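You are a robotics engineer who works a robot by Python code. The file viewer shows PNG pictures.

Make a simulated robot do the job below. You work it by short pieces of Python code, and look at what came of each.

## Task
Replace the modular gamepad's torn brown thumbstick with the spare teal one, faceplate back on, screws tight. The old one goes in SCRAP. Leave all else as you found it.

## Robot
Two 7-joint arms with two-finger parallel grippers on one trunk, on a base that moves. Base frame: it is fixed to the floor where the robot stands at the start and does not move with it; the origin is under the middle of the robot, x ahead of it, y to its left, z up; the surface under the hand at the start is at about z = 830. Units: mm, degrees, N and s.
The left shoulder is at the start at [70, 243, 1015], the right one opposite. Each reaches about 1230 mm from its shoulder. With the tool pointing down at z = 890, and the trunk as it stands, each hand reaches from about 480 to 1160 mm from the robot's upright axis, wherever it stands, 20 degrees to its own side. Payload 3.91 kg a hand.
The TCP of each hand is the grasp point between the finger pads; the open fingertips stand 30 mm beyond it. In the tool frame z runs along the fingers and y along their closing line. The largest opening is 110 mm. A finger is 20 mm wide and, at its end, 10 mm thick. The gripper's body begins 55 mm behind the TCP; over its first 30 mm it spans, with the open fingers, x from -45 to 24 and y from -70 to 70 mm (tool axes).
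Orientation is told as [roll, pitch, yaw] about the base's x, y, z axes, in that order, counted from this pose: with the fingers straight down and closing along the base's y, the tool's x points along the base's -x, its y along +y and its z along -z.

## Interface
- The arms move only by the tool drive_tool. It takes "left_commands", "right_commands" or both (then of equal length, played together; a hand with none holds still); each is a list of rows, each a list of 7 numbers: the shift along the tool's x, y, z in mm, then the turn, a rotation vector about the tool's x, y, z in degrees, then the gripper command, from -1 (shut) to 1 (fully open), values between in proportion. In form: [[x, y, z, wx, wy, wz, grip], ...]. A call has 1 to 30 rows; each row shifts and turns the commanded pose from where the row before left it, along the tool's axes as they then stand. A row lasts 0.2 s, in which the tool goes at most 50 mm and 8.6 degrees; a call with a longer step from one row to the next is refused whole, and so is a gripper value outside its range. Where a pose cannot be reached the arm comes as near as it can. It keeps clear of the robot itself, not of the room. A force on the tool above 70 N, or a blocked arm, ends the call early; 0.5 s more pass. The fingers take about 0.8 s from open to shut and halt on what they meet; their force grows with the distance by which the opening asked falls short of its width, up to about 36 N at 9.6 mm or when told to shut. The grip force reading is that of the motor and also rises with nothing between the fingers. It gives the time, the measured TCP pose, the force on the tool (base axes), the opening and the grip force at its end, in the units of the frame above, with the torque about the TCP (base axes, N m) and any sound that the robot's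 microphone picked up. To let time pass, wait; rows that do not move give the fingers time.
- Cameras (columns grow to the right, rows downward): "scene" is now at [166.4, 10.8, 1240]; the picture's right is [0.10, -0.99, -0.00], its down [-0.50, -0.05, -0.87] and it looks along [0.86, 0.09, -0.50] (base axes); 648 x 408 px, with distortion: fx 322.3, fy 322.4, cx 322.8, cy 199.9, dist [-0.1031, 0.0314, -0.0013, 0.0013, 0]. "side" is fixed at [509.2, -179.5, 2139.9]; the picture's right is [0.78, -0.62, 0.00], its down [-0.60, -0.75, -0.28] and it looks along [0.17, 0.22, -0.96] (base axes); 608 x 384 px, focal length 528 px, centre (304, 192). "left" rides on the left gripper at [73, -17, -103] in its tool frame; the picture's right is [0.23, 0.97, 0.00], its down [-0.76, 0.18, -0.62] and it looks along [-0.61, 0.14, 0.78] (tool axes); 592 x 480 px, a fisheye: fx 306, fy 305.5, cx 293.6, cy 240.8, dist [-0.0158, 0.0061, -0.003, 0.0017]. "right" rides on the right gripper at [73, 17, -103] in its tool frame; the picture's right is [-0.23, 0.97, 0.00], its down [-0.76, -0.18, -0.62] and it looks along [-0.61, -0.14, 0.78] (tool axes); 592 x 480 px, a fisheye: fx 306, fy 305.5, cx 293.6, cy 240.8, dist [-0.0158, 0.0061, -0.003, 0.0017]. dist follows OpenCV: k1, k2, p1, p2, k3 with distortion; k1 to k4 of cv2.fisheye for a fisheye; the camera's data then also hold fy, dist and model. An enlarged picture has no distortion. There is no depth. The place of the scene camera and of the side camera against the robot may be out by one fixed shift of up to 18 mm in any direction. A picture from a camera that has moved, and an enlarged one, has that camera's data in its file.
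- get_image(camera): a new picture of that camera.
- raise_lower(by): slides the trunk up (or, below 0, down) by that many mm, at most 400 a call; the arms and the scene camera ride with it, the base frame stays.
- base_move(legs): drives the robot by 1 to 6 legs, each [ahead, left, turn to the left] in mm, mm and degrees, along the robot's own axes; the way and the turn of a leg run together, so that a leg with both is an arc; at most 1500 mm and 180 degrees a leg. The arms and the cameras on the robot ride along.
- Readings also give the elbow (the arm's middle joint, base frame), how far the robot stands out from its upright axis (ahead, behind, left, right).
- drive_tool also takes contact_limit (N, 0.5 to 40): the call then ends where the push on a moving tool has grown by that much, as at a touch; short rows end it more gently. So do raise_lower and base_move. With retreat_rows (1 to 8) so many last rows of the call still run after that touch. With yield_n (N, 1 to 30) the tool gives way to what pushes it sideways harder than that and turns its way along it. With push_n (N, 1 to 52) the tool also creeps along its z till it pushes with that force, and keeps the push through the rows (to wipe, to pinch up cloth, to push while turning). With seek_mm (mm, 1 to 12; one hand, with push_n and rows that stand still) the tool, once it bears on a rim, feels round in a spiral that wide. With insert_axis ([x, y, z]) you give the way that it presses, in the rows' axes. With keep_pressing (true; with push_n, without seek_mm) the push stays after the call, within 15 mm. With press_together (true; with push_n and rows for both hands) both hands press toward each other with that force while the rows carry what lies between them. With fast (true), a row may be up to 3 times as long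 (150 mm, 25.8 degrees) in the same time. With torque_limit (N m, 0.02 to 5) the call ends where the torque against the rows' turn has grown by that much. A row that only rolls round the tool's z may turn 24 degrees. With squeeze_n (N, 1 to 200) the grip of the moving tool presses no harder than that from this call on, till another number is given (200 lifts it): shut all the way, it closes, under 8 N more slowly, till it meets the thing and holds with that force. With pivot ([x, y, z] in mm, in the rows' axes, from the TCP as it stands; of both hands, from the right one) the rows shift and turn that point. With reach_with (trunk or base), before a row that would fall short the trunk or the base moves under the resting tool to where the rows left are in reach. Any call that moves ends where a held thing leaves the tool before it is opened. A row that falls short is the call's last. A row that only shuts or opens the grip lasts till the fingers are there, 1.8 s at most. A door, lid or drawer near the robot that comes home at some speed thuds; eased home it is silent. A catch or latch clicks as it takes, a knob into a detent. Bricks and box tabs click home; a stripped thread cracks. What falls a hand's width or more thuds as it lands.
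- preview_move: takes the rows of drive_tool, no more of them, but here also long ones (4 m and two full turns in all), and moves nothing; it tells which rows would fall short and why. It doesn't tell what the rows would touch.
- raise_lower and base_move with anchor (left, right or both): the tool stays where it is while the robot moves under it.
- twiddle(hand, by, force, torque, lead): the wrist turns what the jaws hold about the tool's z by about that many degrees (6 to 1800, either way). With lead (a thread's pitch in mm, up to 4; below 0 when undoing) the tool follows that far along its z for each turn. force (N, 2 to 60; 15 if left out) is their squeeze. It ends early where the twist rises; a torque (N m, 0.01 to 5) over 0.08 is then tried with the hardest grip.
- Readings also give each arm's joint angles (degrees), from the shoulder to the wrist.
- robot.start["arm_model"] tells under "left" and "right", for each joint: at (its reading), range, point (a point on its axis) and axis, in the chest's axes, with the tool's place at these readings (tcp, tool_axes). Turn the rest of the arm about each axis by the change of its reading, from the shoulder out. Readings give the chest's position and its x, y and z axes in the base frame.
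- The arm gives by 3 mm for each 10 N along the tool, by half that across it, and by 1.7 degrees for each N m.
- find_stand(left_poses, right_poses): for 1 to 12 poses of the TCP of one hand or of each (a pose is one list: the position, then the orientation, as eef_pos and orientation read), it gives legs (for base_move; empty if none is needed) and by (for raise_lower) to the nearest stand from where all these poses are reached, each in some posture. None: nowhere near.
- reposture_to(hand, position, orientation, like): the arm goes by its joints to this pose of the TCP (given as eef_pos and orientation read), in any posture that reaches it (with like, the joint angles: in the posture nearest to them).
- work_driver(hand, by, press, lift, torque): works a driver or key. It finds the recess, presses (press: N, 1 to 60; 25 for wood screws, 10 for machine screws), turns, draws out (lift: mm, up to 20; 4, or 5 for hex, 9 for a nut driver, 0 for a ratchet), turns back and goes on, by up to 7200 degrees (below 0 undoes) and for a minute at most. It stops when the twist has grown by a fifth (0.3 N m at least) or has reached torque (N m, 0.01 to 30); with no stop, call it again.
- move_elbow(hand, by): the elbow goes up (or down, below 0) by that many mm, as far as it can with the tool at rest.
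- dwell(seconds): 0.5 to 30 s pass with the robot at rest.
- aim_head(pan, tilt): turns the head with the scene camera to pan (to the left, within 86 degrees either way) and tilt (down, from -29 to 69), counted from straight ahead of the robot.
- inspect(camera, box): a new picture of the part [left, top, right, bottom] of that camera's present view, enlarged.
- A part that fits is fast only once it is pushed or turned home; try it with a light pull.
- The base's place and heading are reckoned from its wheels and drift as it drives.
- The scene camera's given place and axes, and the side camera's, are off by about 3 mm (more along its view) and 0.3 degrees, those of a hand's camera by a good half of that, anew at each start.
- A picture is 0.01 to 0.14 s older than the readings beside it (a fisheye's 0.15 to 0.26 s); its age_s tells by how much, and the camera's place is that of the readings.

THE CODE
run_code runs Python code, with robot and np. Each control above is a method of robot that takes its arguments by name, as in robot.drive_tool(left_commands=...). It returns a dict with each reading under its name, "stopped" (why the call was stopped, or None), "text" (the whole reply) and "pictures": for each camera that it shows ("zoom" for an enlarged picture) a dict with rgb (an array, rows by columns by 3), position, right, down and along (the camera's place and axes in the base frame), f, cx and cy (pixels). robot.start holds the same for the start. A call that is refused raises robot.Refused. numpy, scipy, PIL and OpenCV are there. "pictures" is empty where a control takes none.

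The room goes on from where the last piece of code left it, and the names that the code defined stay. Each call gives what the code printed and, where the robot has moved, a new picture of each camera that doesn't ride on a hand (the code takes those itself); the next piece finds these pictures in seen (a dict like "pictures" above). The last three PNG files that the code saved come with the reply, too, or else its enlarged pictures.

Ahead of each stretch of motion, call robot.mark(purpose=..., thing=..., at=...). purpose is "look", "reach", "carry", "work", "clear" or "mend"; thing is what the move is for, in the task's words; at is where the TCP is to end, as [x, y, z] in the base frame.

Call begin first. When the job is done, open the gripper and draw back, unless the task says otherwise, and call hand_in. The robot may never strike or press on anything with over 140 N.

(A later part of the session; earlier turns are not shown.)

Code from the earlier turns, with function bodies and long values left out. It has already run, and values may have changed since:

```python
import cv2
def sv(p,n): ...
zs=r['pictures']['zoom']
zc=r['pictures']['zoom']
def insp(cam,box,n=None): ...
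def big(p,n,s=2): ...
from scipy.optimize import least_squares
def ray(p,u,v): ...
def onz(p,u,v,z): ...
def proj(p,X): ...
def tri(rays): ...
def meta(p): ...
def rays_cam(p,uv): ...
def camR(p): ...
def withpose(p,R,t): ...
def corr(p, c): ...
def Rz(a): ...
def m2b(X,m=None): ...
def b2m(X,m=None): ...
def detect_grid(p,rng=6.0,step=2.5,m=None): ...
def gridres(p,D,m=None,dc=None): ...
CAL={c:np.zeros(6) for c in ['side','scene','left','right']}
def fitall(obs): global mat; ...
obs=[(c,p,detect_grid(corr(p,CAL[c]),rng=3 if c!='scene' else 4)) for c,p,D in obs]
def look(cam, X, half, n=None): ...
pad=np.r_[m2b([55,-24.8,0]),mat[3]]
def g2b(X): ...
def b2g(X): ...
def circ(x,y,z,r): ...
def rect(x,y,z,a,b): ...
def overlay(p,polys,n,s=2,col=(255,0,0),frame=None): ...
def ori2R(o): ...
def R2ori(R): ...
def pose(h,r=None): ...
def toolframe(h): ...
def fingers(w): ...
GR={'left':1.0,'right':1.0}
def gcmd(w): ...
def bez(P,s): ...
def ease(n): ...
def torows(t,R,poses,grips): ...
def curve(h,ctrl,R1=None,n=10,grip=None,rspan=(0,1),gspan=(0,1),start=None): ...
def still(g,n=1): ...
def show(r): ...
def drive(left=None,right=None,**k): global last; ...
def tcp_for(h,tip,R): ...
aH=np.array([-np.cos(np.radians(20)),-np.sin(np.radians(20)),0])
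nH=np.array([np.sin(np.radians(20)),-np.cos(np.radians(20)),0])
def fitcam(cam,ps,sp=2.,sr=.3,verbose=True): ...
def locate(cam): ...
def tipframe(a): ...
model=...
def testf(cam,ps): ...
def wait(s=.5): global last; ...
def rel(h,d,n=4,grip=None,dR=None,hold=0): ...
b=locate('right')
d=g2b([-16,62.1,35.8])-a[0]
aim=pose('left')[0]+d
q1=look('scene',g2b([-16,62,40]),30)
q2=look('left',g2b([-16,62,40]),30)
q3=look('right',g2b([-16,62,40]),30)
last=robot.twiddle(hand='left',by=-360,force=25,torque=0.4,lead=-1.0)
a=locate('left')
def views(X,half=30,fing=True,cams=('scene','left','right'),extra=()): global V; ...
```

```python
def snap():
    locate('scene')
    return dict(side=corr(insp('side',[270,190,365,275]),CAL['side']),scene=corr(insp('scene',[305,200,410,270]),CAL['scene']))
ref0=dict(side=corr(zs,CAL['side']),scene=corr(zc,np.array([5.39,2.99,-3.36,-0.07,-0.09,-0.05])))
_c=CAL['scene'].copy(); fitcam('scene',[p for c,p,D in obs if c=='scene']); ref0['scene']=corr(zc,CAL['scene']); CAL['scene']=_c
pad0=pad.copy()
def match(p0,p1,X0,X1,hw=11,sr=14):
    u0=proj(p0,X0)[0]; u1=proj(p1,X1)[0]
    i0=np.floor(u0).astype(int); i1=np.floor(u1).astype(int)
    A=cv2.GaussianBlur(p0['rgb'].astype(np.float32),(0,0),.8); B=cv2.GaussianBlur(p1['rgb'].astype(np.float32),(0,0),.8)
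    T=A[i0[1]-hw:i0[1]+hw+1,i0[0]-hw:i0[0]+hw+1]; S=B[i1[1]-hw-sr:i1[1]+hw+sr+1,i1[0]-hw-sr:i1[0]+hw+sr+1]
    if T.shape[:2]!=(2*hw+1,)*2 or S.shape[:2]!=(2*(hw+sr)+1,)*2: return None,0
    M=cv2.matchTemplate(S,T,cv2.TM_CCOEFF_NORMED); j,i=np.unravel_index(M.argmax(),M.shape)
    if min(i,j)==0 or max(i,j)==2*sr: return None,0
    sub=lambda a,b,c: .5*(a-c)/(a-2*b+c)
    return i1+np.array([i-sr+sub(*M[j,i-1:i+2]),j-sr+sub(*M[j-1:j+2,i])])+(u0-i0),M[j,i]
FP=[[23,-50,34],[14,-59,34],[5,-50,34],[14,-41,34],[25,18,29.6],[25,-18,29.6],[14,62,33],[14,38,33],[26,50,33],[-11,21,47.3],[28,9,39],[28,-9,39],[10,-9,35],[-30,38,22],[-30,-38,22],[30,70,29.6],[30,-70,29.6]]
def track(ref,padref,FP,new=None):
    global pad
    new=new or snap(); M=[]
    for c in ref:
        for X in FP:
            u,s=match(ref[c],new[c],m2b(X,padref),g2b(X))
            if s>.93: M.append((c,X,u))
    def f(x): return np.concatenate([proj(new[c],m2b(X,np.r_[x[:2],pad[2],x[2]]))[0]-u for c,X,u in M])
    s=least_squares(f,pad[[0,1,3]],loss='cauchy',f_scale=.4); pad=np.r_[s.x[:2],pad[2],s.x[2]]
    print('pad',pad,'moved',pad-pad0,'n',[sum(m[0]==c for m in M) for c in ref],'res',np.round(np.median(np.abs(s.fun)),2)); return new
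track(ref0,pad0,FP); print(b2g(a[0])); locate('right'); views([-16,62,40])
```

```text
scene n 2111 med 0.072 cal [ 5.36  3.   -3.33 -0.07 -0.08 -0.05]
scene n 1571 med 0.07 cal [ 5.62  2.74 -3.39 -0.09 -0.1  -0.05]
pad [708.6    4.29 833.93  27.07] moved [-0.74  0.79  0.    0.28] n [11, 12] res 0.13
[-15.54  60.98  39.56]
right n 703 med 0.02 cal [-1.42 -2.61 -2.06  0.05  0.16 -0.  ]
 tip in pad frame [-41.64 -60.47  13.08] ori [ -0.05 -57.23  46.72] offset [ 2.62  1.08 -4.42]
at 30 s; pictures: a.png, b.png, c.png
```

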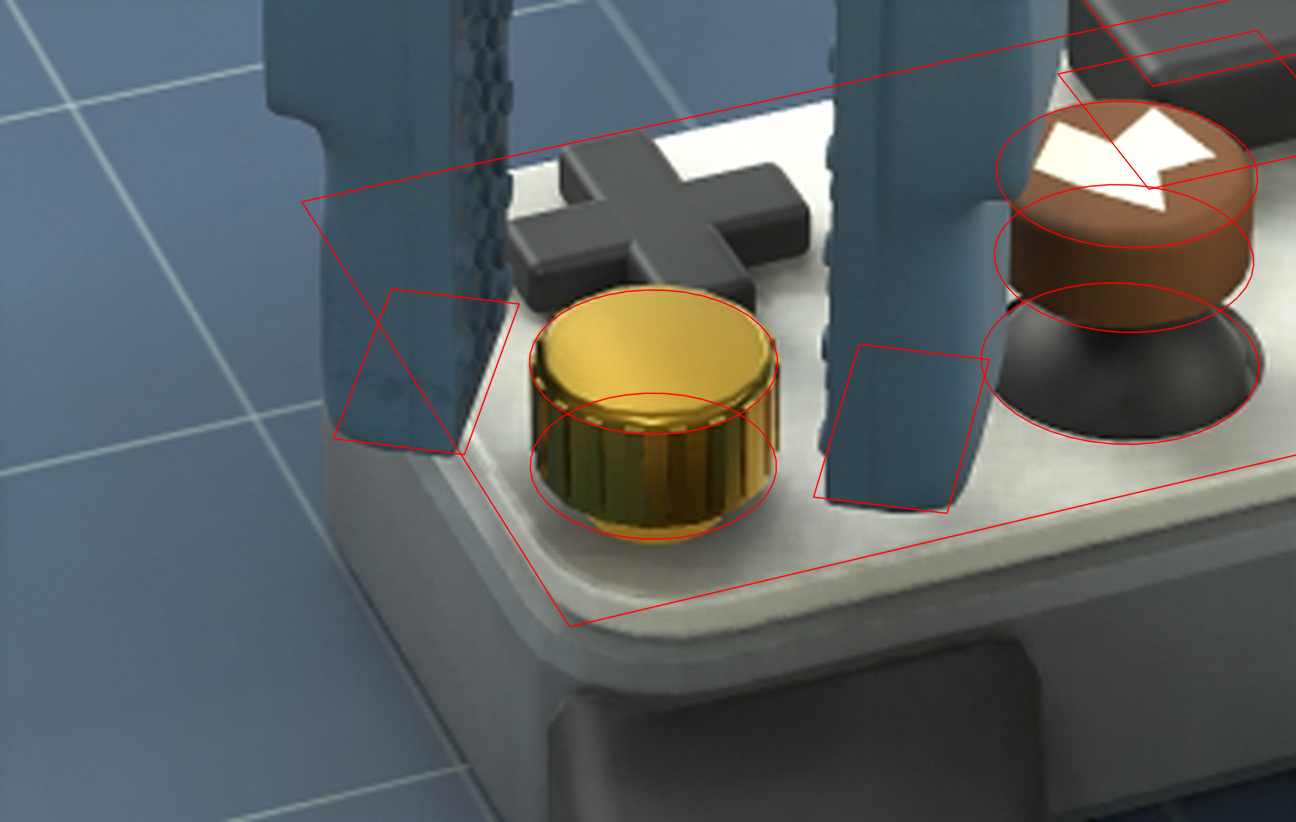

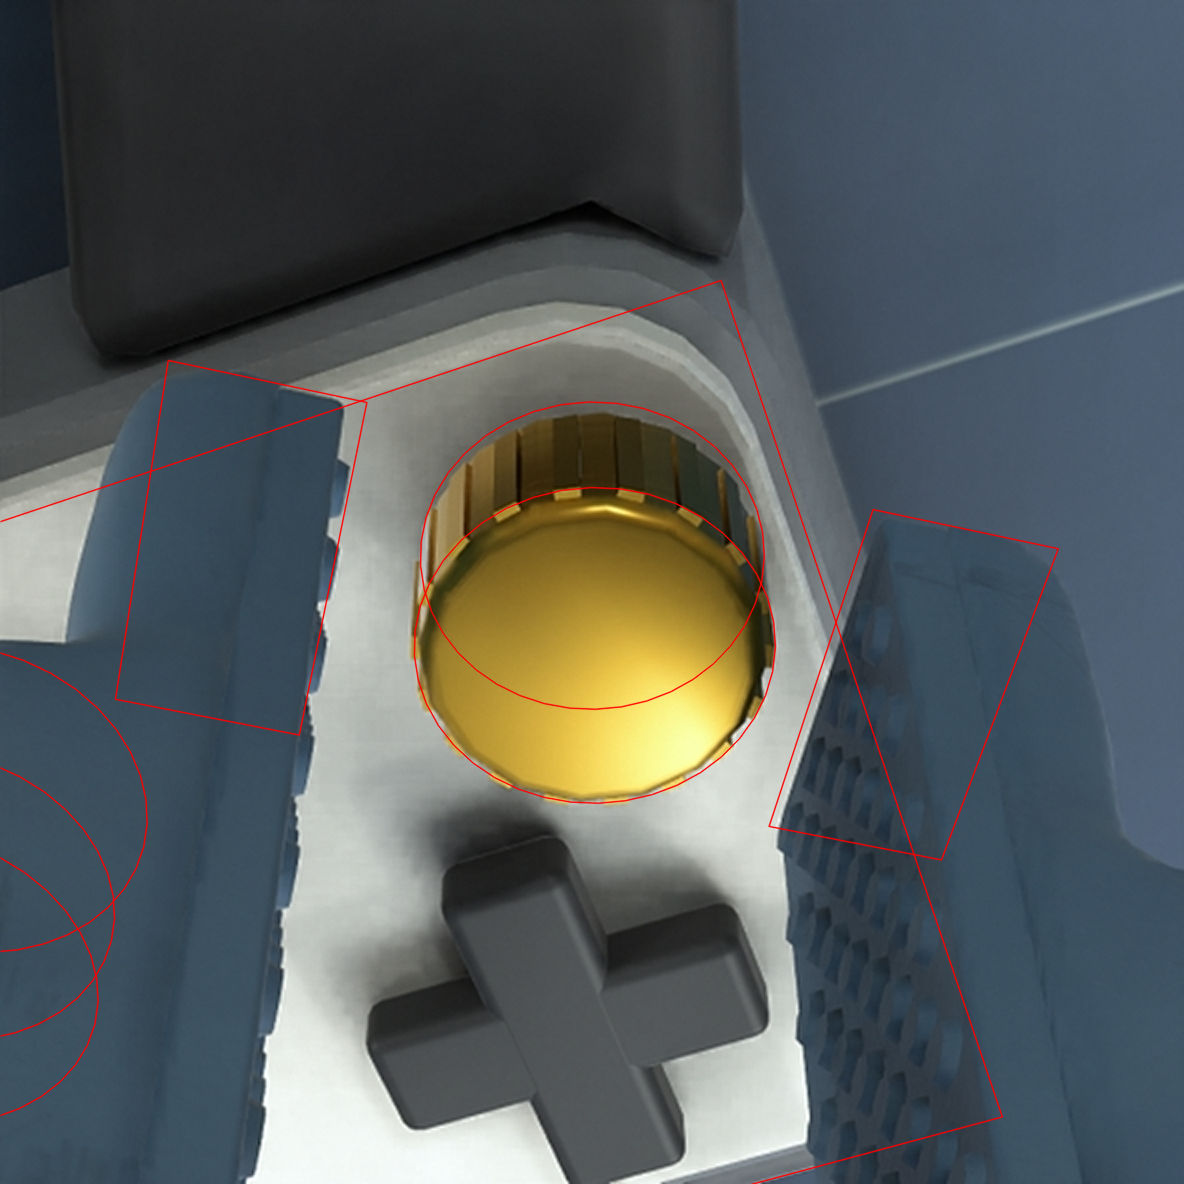

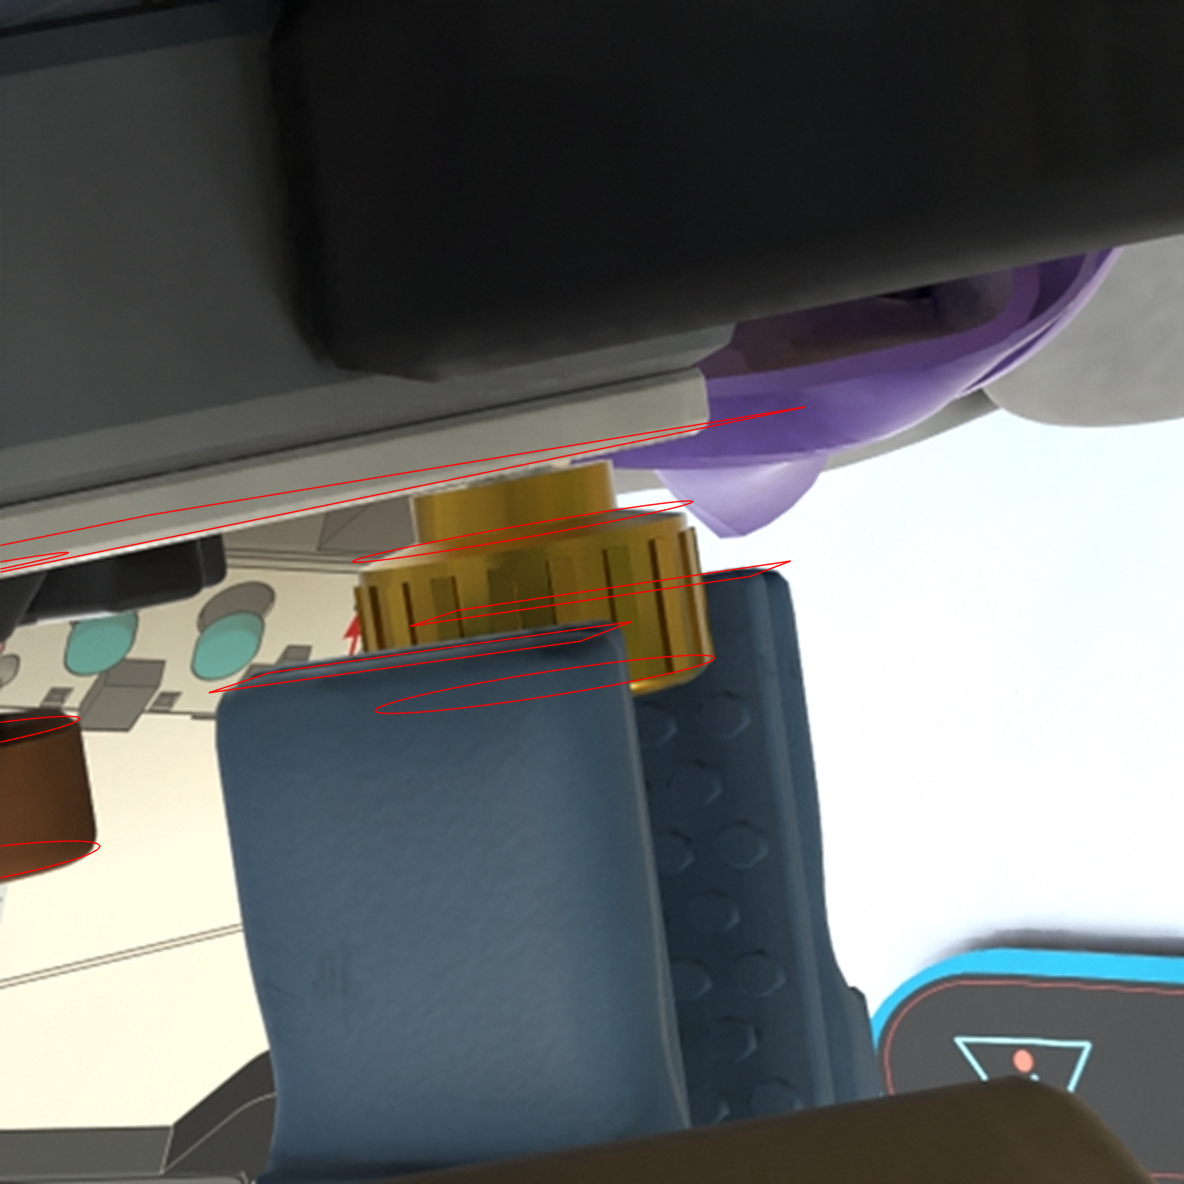

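```python
d=g2b([-16,62.0,36.0])-a[0]; aim=pose('left')[0]+d; print(d,aim)
robot.mark(purpose='work',thing='left screw',at=list(aim))
GR['left']=gcmd(last['left_grip_width'])
drive(left=rel('left',d,2))
last=robot.twiddle(hand='left',by=-720,force=20,torque=0.4,lead=-0.8); show(last)
def state(X,**k):
    global a
    track(ref0,pad0,FP); locate('right'); a=locate('left'); views(X,**k)
state([-16,62,40])
```

```text
[-0.87  0.7  -3.56] [663.53  51.6  903.34]
t 30.5 stopped: None
  left [662.5, 51.4, 903.2] [0.5, 0.1, -5.5] F [0.5, -0.8, -0.9] T [0.0, -0.03, 0.02] w 26.4 gf 0.1
  right [679.3, -88.0, 867.6] [0.4, -57.3, 46.5] F [-1.6, -0.2, -0.1] T [-0.11, -0.21, 0.02] w 35.7 gf 28.4
  | left joints allow a turn about the tool's z of: [240.0, -100.0]
t 64.5 stopped: None
  left [662.2, 51.6, 905.6] [0.7, 0.2, -5.3] F [1.5, 0.3, -0.8] T [0.0, 0.0, 0.01] w 27.5 gf 0.0
  right [679.1, -86.6, 866.9] [0.8, -57.5, 46.2] F [-0.4, 0.3, 1.7] T [-0.17, -0.15, 0.07] w 35.7 gf 28.0
  | left_mean force: [-0.03, 0.38, -0.69]
  | right_mean force: [-0.26, 0.38, 0.65]
  | fingers rolled: -720.0
  | strokes: 5
scene n 1573 med 0.07 cal [ 5.55  2.84 -3.43 -0.09 -0.09 -0.05]
pad [708.19   4.86 833.93  27.24] moved [-1.15  1.36  0.    0.44] n [11, 12] res 0.1
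right n 696 med 0.022 cal [-1.47 -2.65 -2.05  0.05  0.18 -0.03]
 tip in pad frame [-41.9  -60.47  13.06] ori [  0.4  -57.34  46.48] offset [ 2.31 -0.03 -3.79]
left n 1829 med 0.029 cal [ 0.37  0.32  0.27  0.05 -0.11  0.04]
 tip in pad frame [-16.18  62.06  38.66] ori [ 0.38  0.24 -5.33] offset [ 3.27  0.66 -3.01]
at 65 s; pictures: scene, side, a.png, b.png, c.png
```

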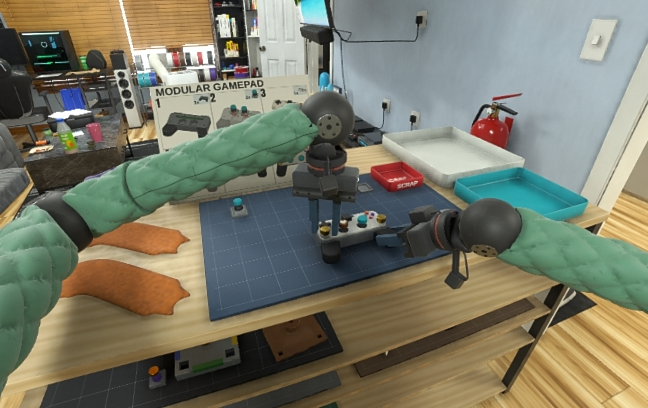

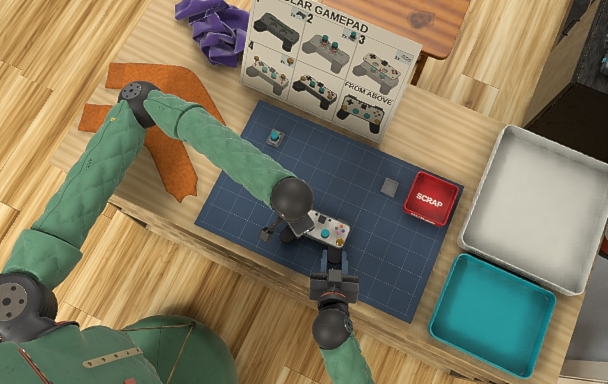

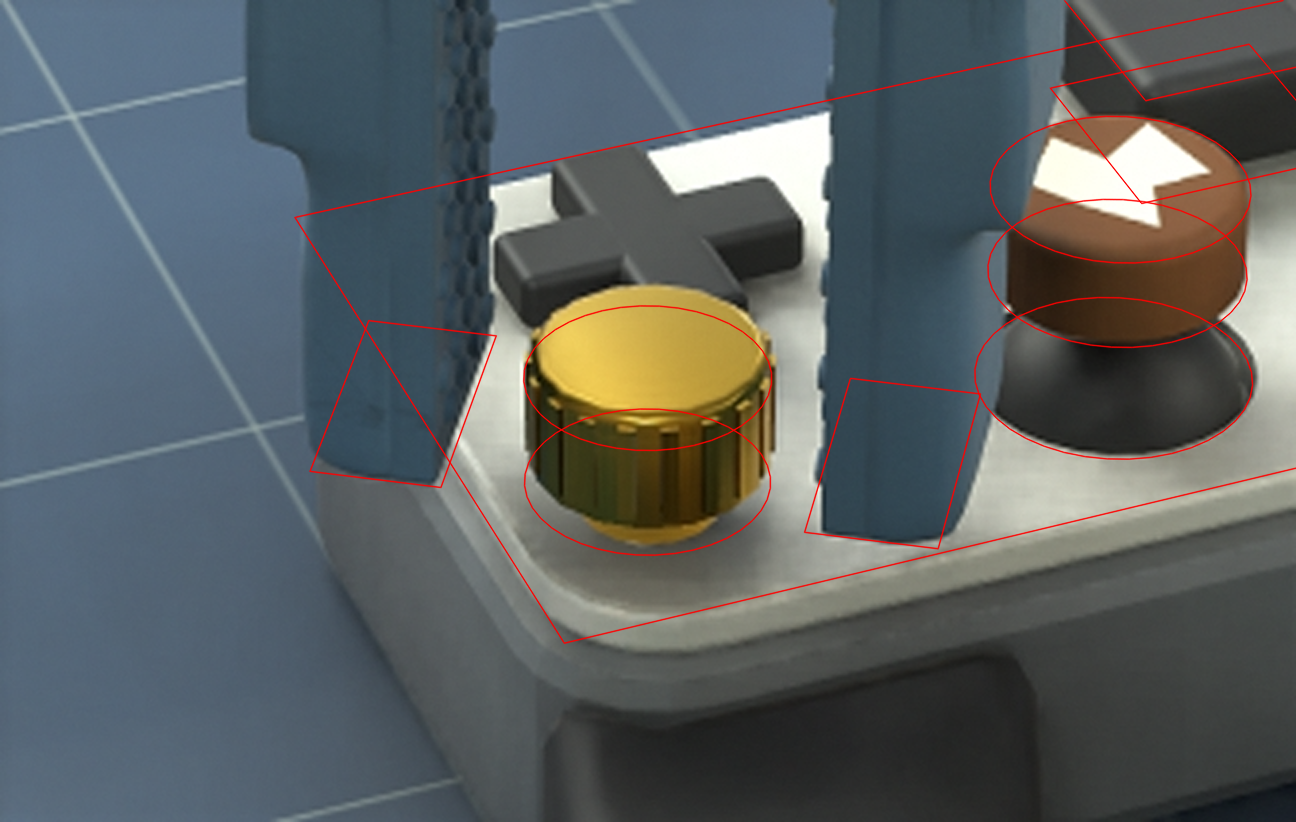

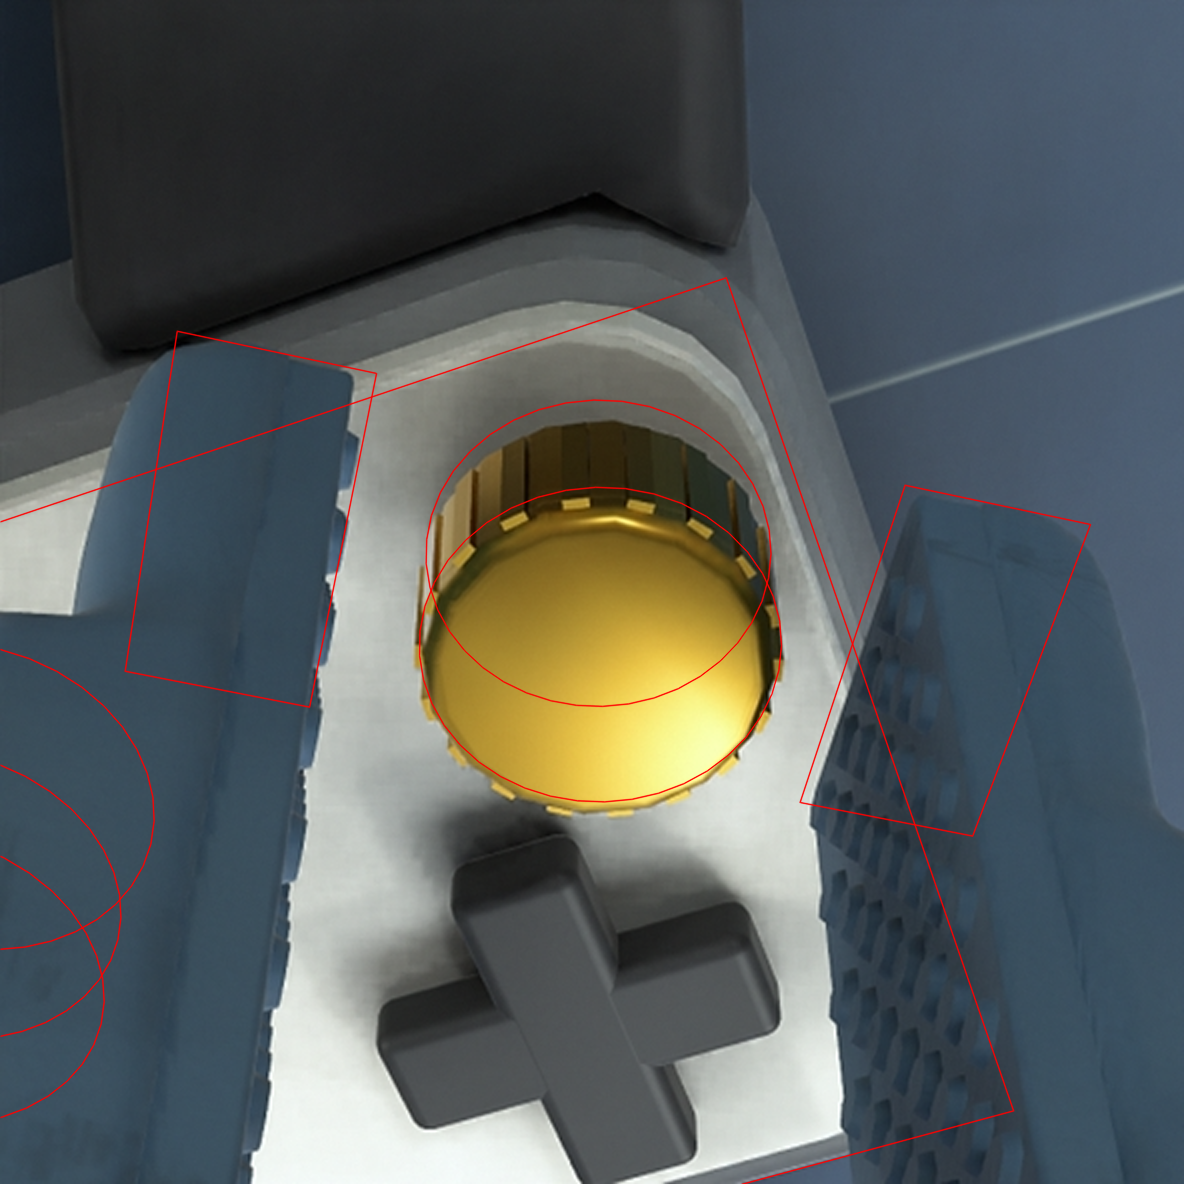

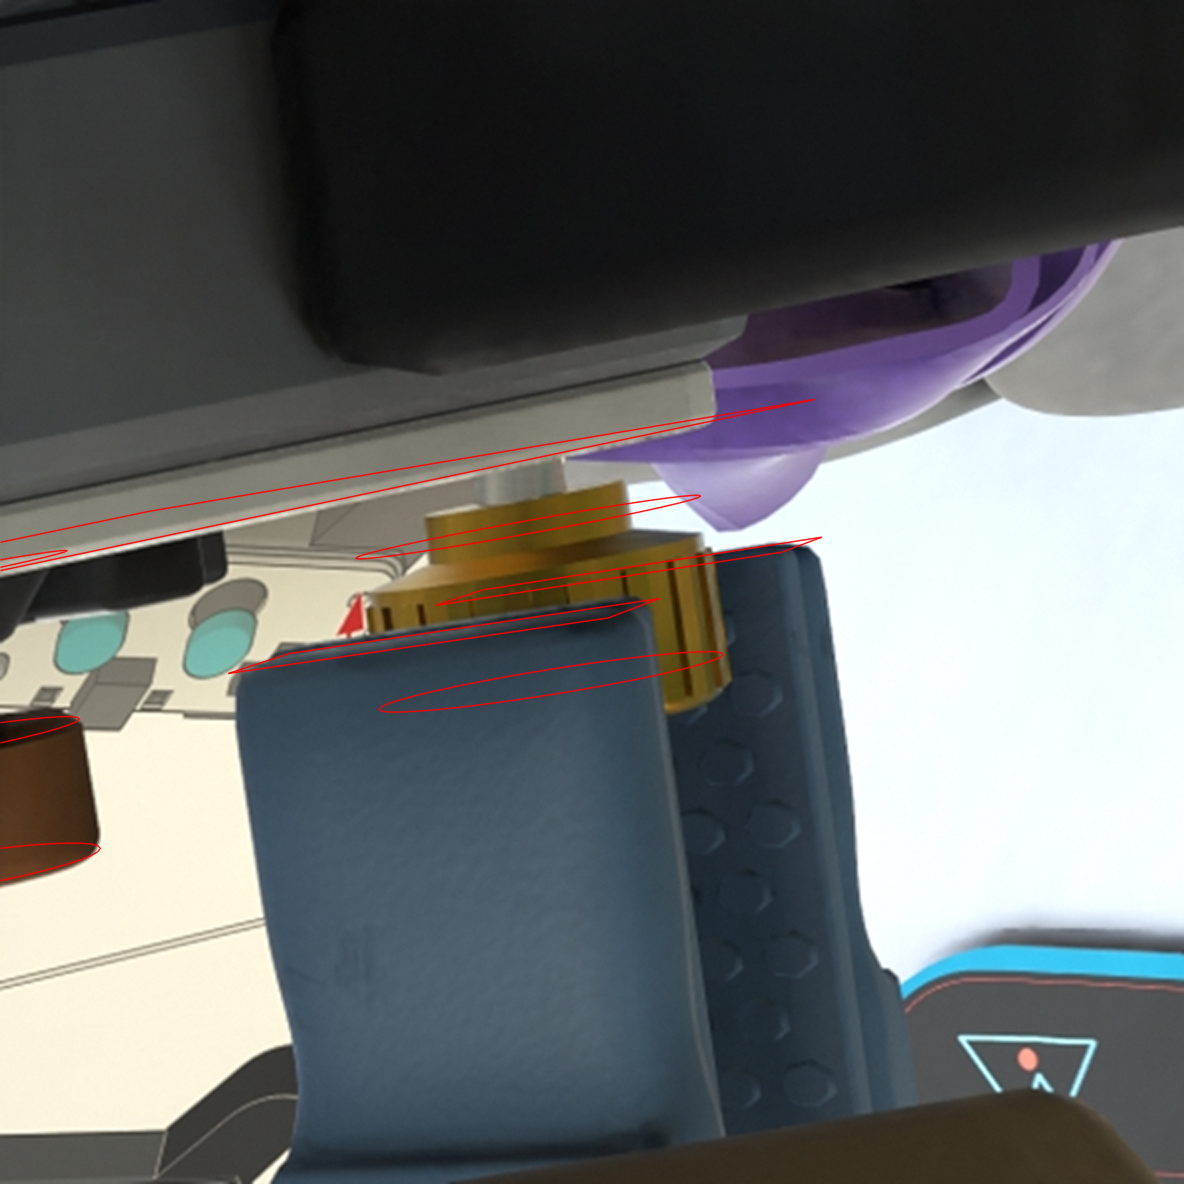

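```python
print(last['left_elbow'],last['left_joint angles'])
last=robot.twiddle(hand='left',by=-1080,force=20,torque=0.4,lead=-0.8); show(last)
print(last['left_elbow'],last['left_joint angles'])
state([-16,62,40])
```

```text
[538.2, 510.8, 941.5] [79.7, 33.3, -67.6, 115.4, 88.7, -109.1, 74.8]
t 87.4 stopped: it has come off its thread and is still held
  left [661.3, 51.8, 915.5] [0.3, -0.4, 65.0] F [-1.0, 0.7, -0.1] T [0.03, -0.01, -0.02] w 16.6 gf 17.3
  right [679.2, -86.8, 866.8] [1.2, -57.7, 46.1] F [1.5, -0.1, 3.3] T [-0.02, -0.13, -0.03] w 35.7 gf 28.1
  | the left forearm leant on something, up to 62 N
  | fingers rolled: -430.0
  | strokes: 3
[533.8, 516.3, 966.7] [82.4, 34.0, -70.2, 115.3, 90.5, -107.1, 145.2]
scene n 1620 med 0.074 cal [ 5.41  2.8  -3.42 -0.09 -0.09 -0.05]
pad [707.67   4.84 833.93  27.71] moved [-1.67  1.34  0.    0.92] n [11, 14] res 0.15
right n 657 med 0.023 cal [-0.96 -2.89 -2.15 -0.1   0.13 -0.06]
 tip in pad frame [-41.95 -60.37  12.98] ori [  0.84 -57.47  46.37] offset [ 2.28 -0.01 -3.86]
left n 1606 med 0.022 cal [-2.39 -1.14 -0.92  0.01 -0.    0.06]
 tip in pad frame [-16.    62.08  46.9 ] ori [ 0.2  -0.22 64.99] offset [ 3.39  0.3  -4.67]
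at 87 s; pictures: scene, side, a.png, b.png, c.png
```

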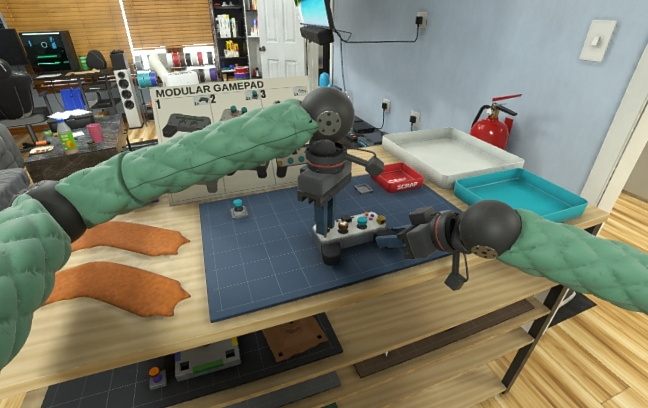

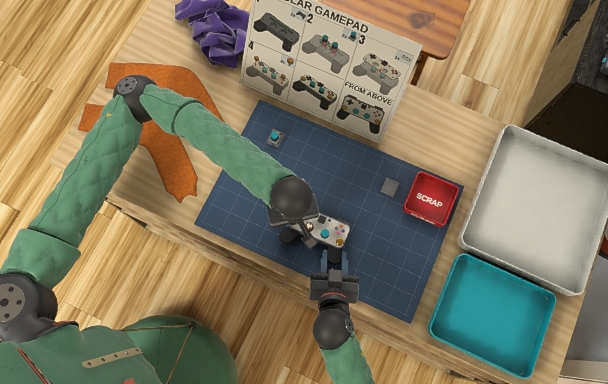

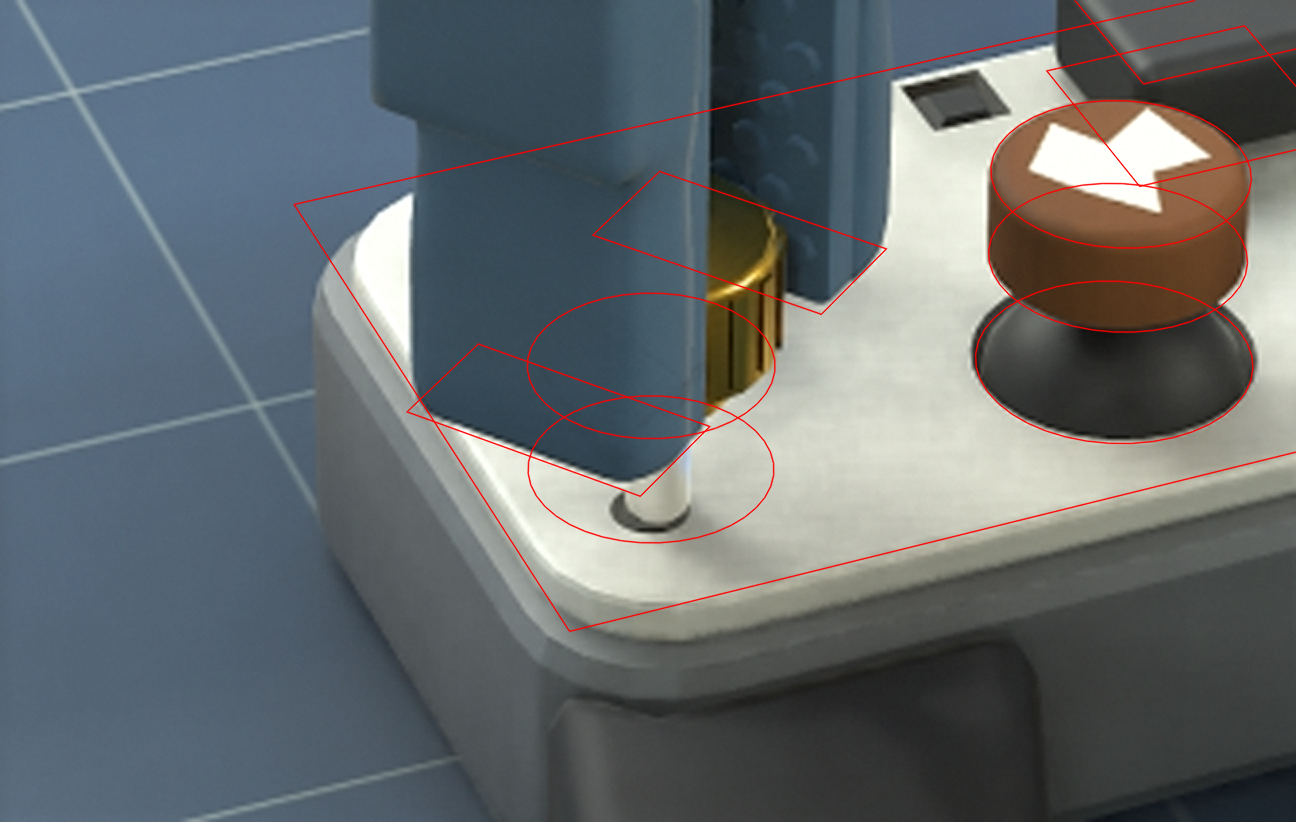

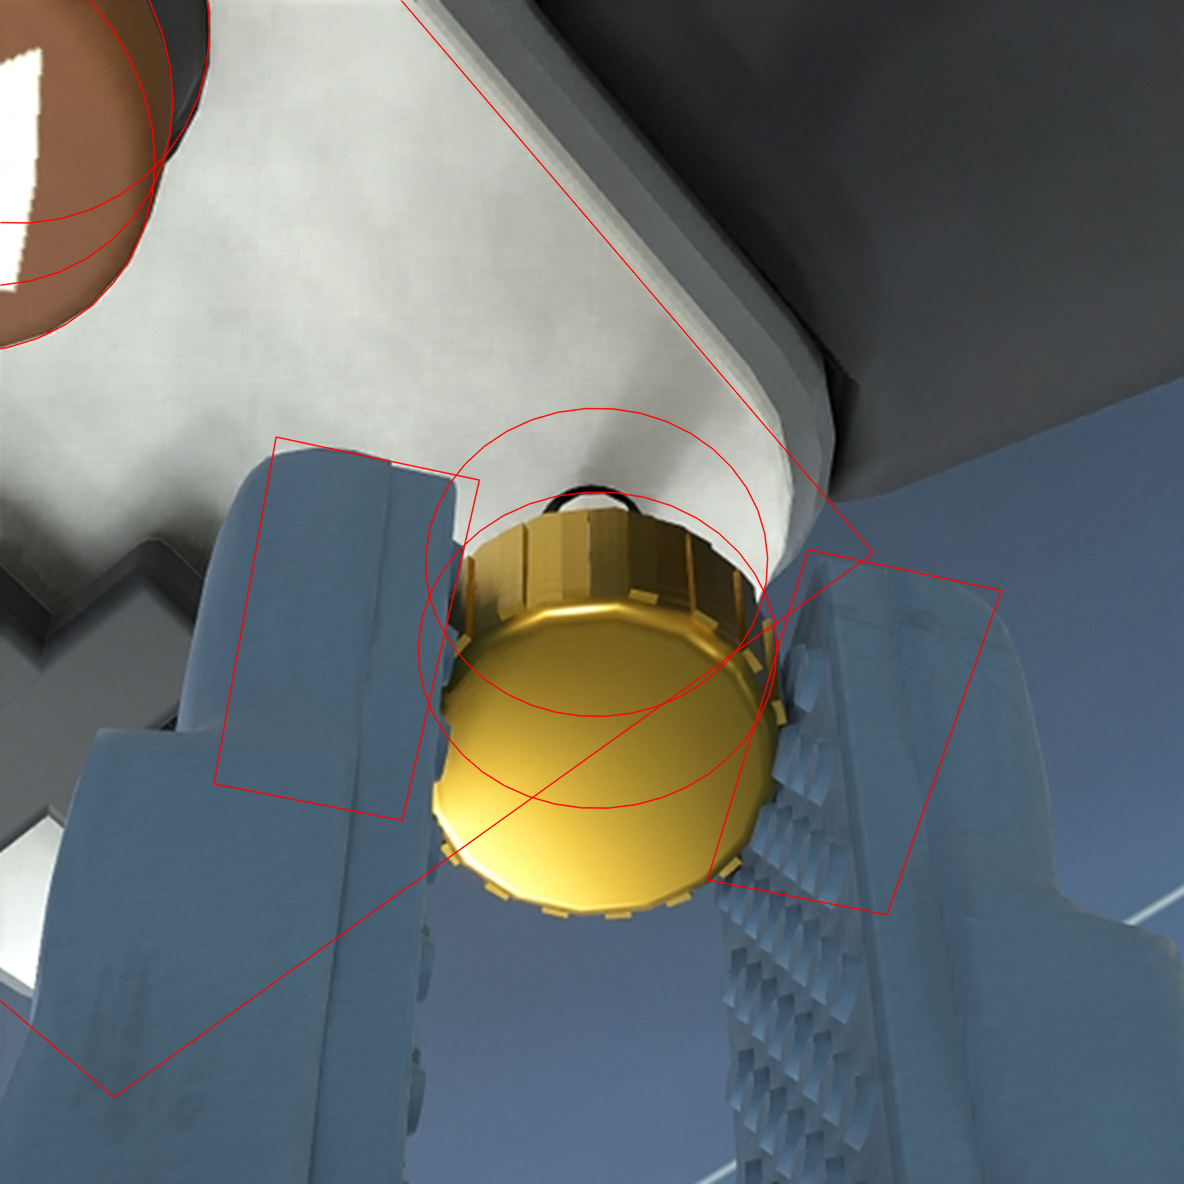

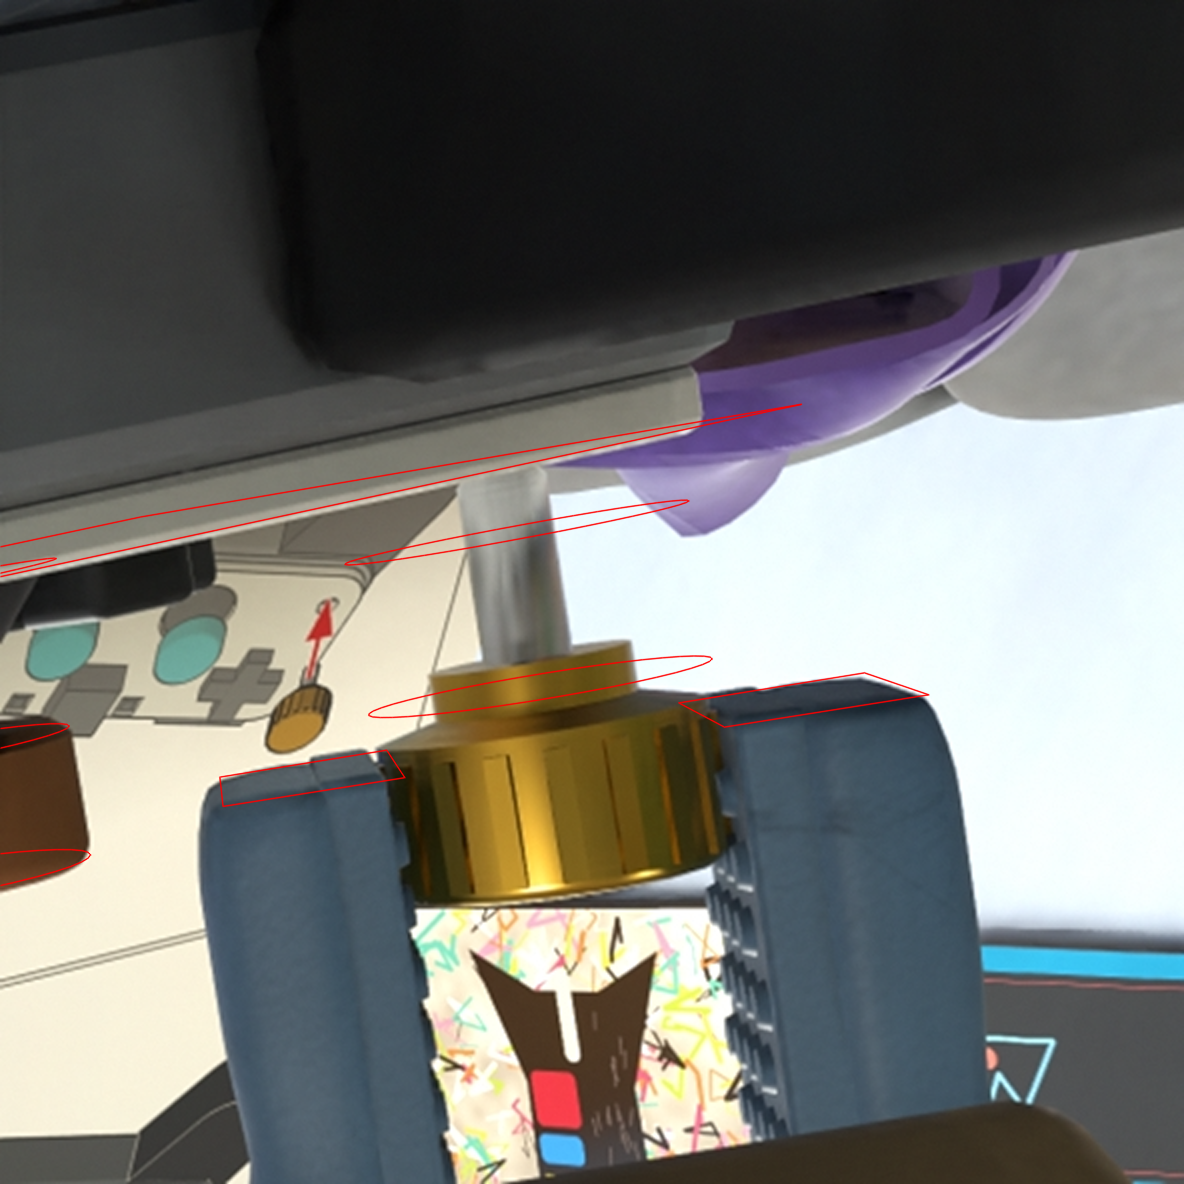

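```python
GR['left']=-1
aim=pose('left')[0]+[0,0.3,-8.0]
robot.mark(purpose='carry',thing='left screw, loose in its faceplate hole',at=list(aim))
drive(left=rel('left',[0,0.3,-8.0],4,hold=2),contact_limit=4,squeeze_n=20)
state([-16,62,40])
big(insp('side',[60,20,240,210]),'b.png',1)
```

```text
t 89.1 stopped: stopped in row 6 (left hand): the force on the tool changed by as much as was asked; the commanded pose now lies on the row's line, as far along as the tool got
  left [661.8, 52.0, 906.1] [0.4, -0.4, 65.0] F [0.3, -0.3, -0.8] T [-0.01, -0.01, 0.02] w 16.6 gf 17.0
  right [679.6, -86.9, 866.7] [1.1, -57.7, 46.1] F [-0.3, -0.4, 1.0] T [-0.03, -0.1, -0.04] w 35.7 gf 27.6
  | left_mean force: [-0.39, 0.46, -2.68]
  | right_mean force: [1.74, 0.17, 2.94]
  | left joints allow a turn about the tool's z of: [310.0, -30.0]
  | stopped in row 6 (left hand): the force on the tool changed by as much as was asked; the commanded pose now lies on the row's line, as far along as the tool got
scene n 1598 med 0.072 cal [ 5.4   2.77 -3.41 -0.09 -0.09 -0.05]
pad [708.2    4.68 833.93  27.67] moved [-1.14  1.18  0.    0.87] n [11, 14] res 0.17
right n 654 med 0.021 cal [-1.59 -2.92 -1.41  0.02  0.09  0.03]
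 tip in pad frame [-42.02 -60.37  12.91] ori [  0.76 -57.43  46.31] offset [ 2.26 -0.07 -3.83]
left n 1441 med 0.024 cal [-3.7  -1.72 -1.35  0.05 -0.09 -0.03]
 tip in pad frame [-15.88  62.51  38.26] ori [ 0.11 -0.16 64.99] offset [ 3.42  0.39 -3.9 ]
at 89 s; pictures: scene, side, a.png, c.png, b.png
```

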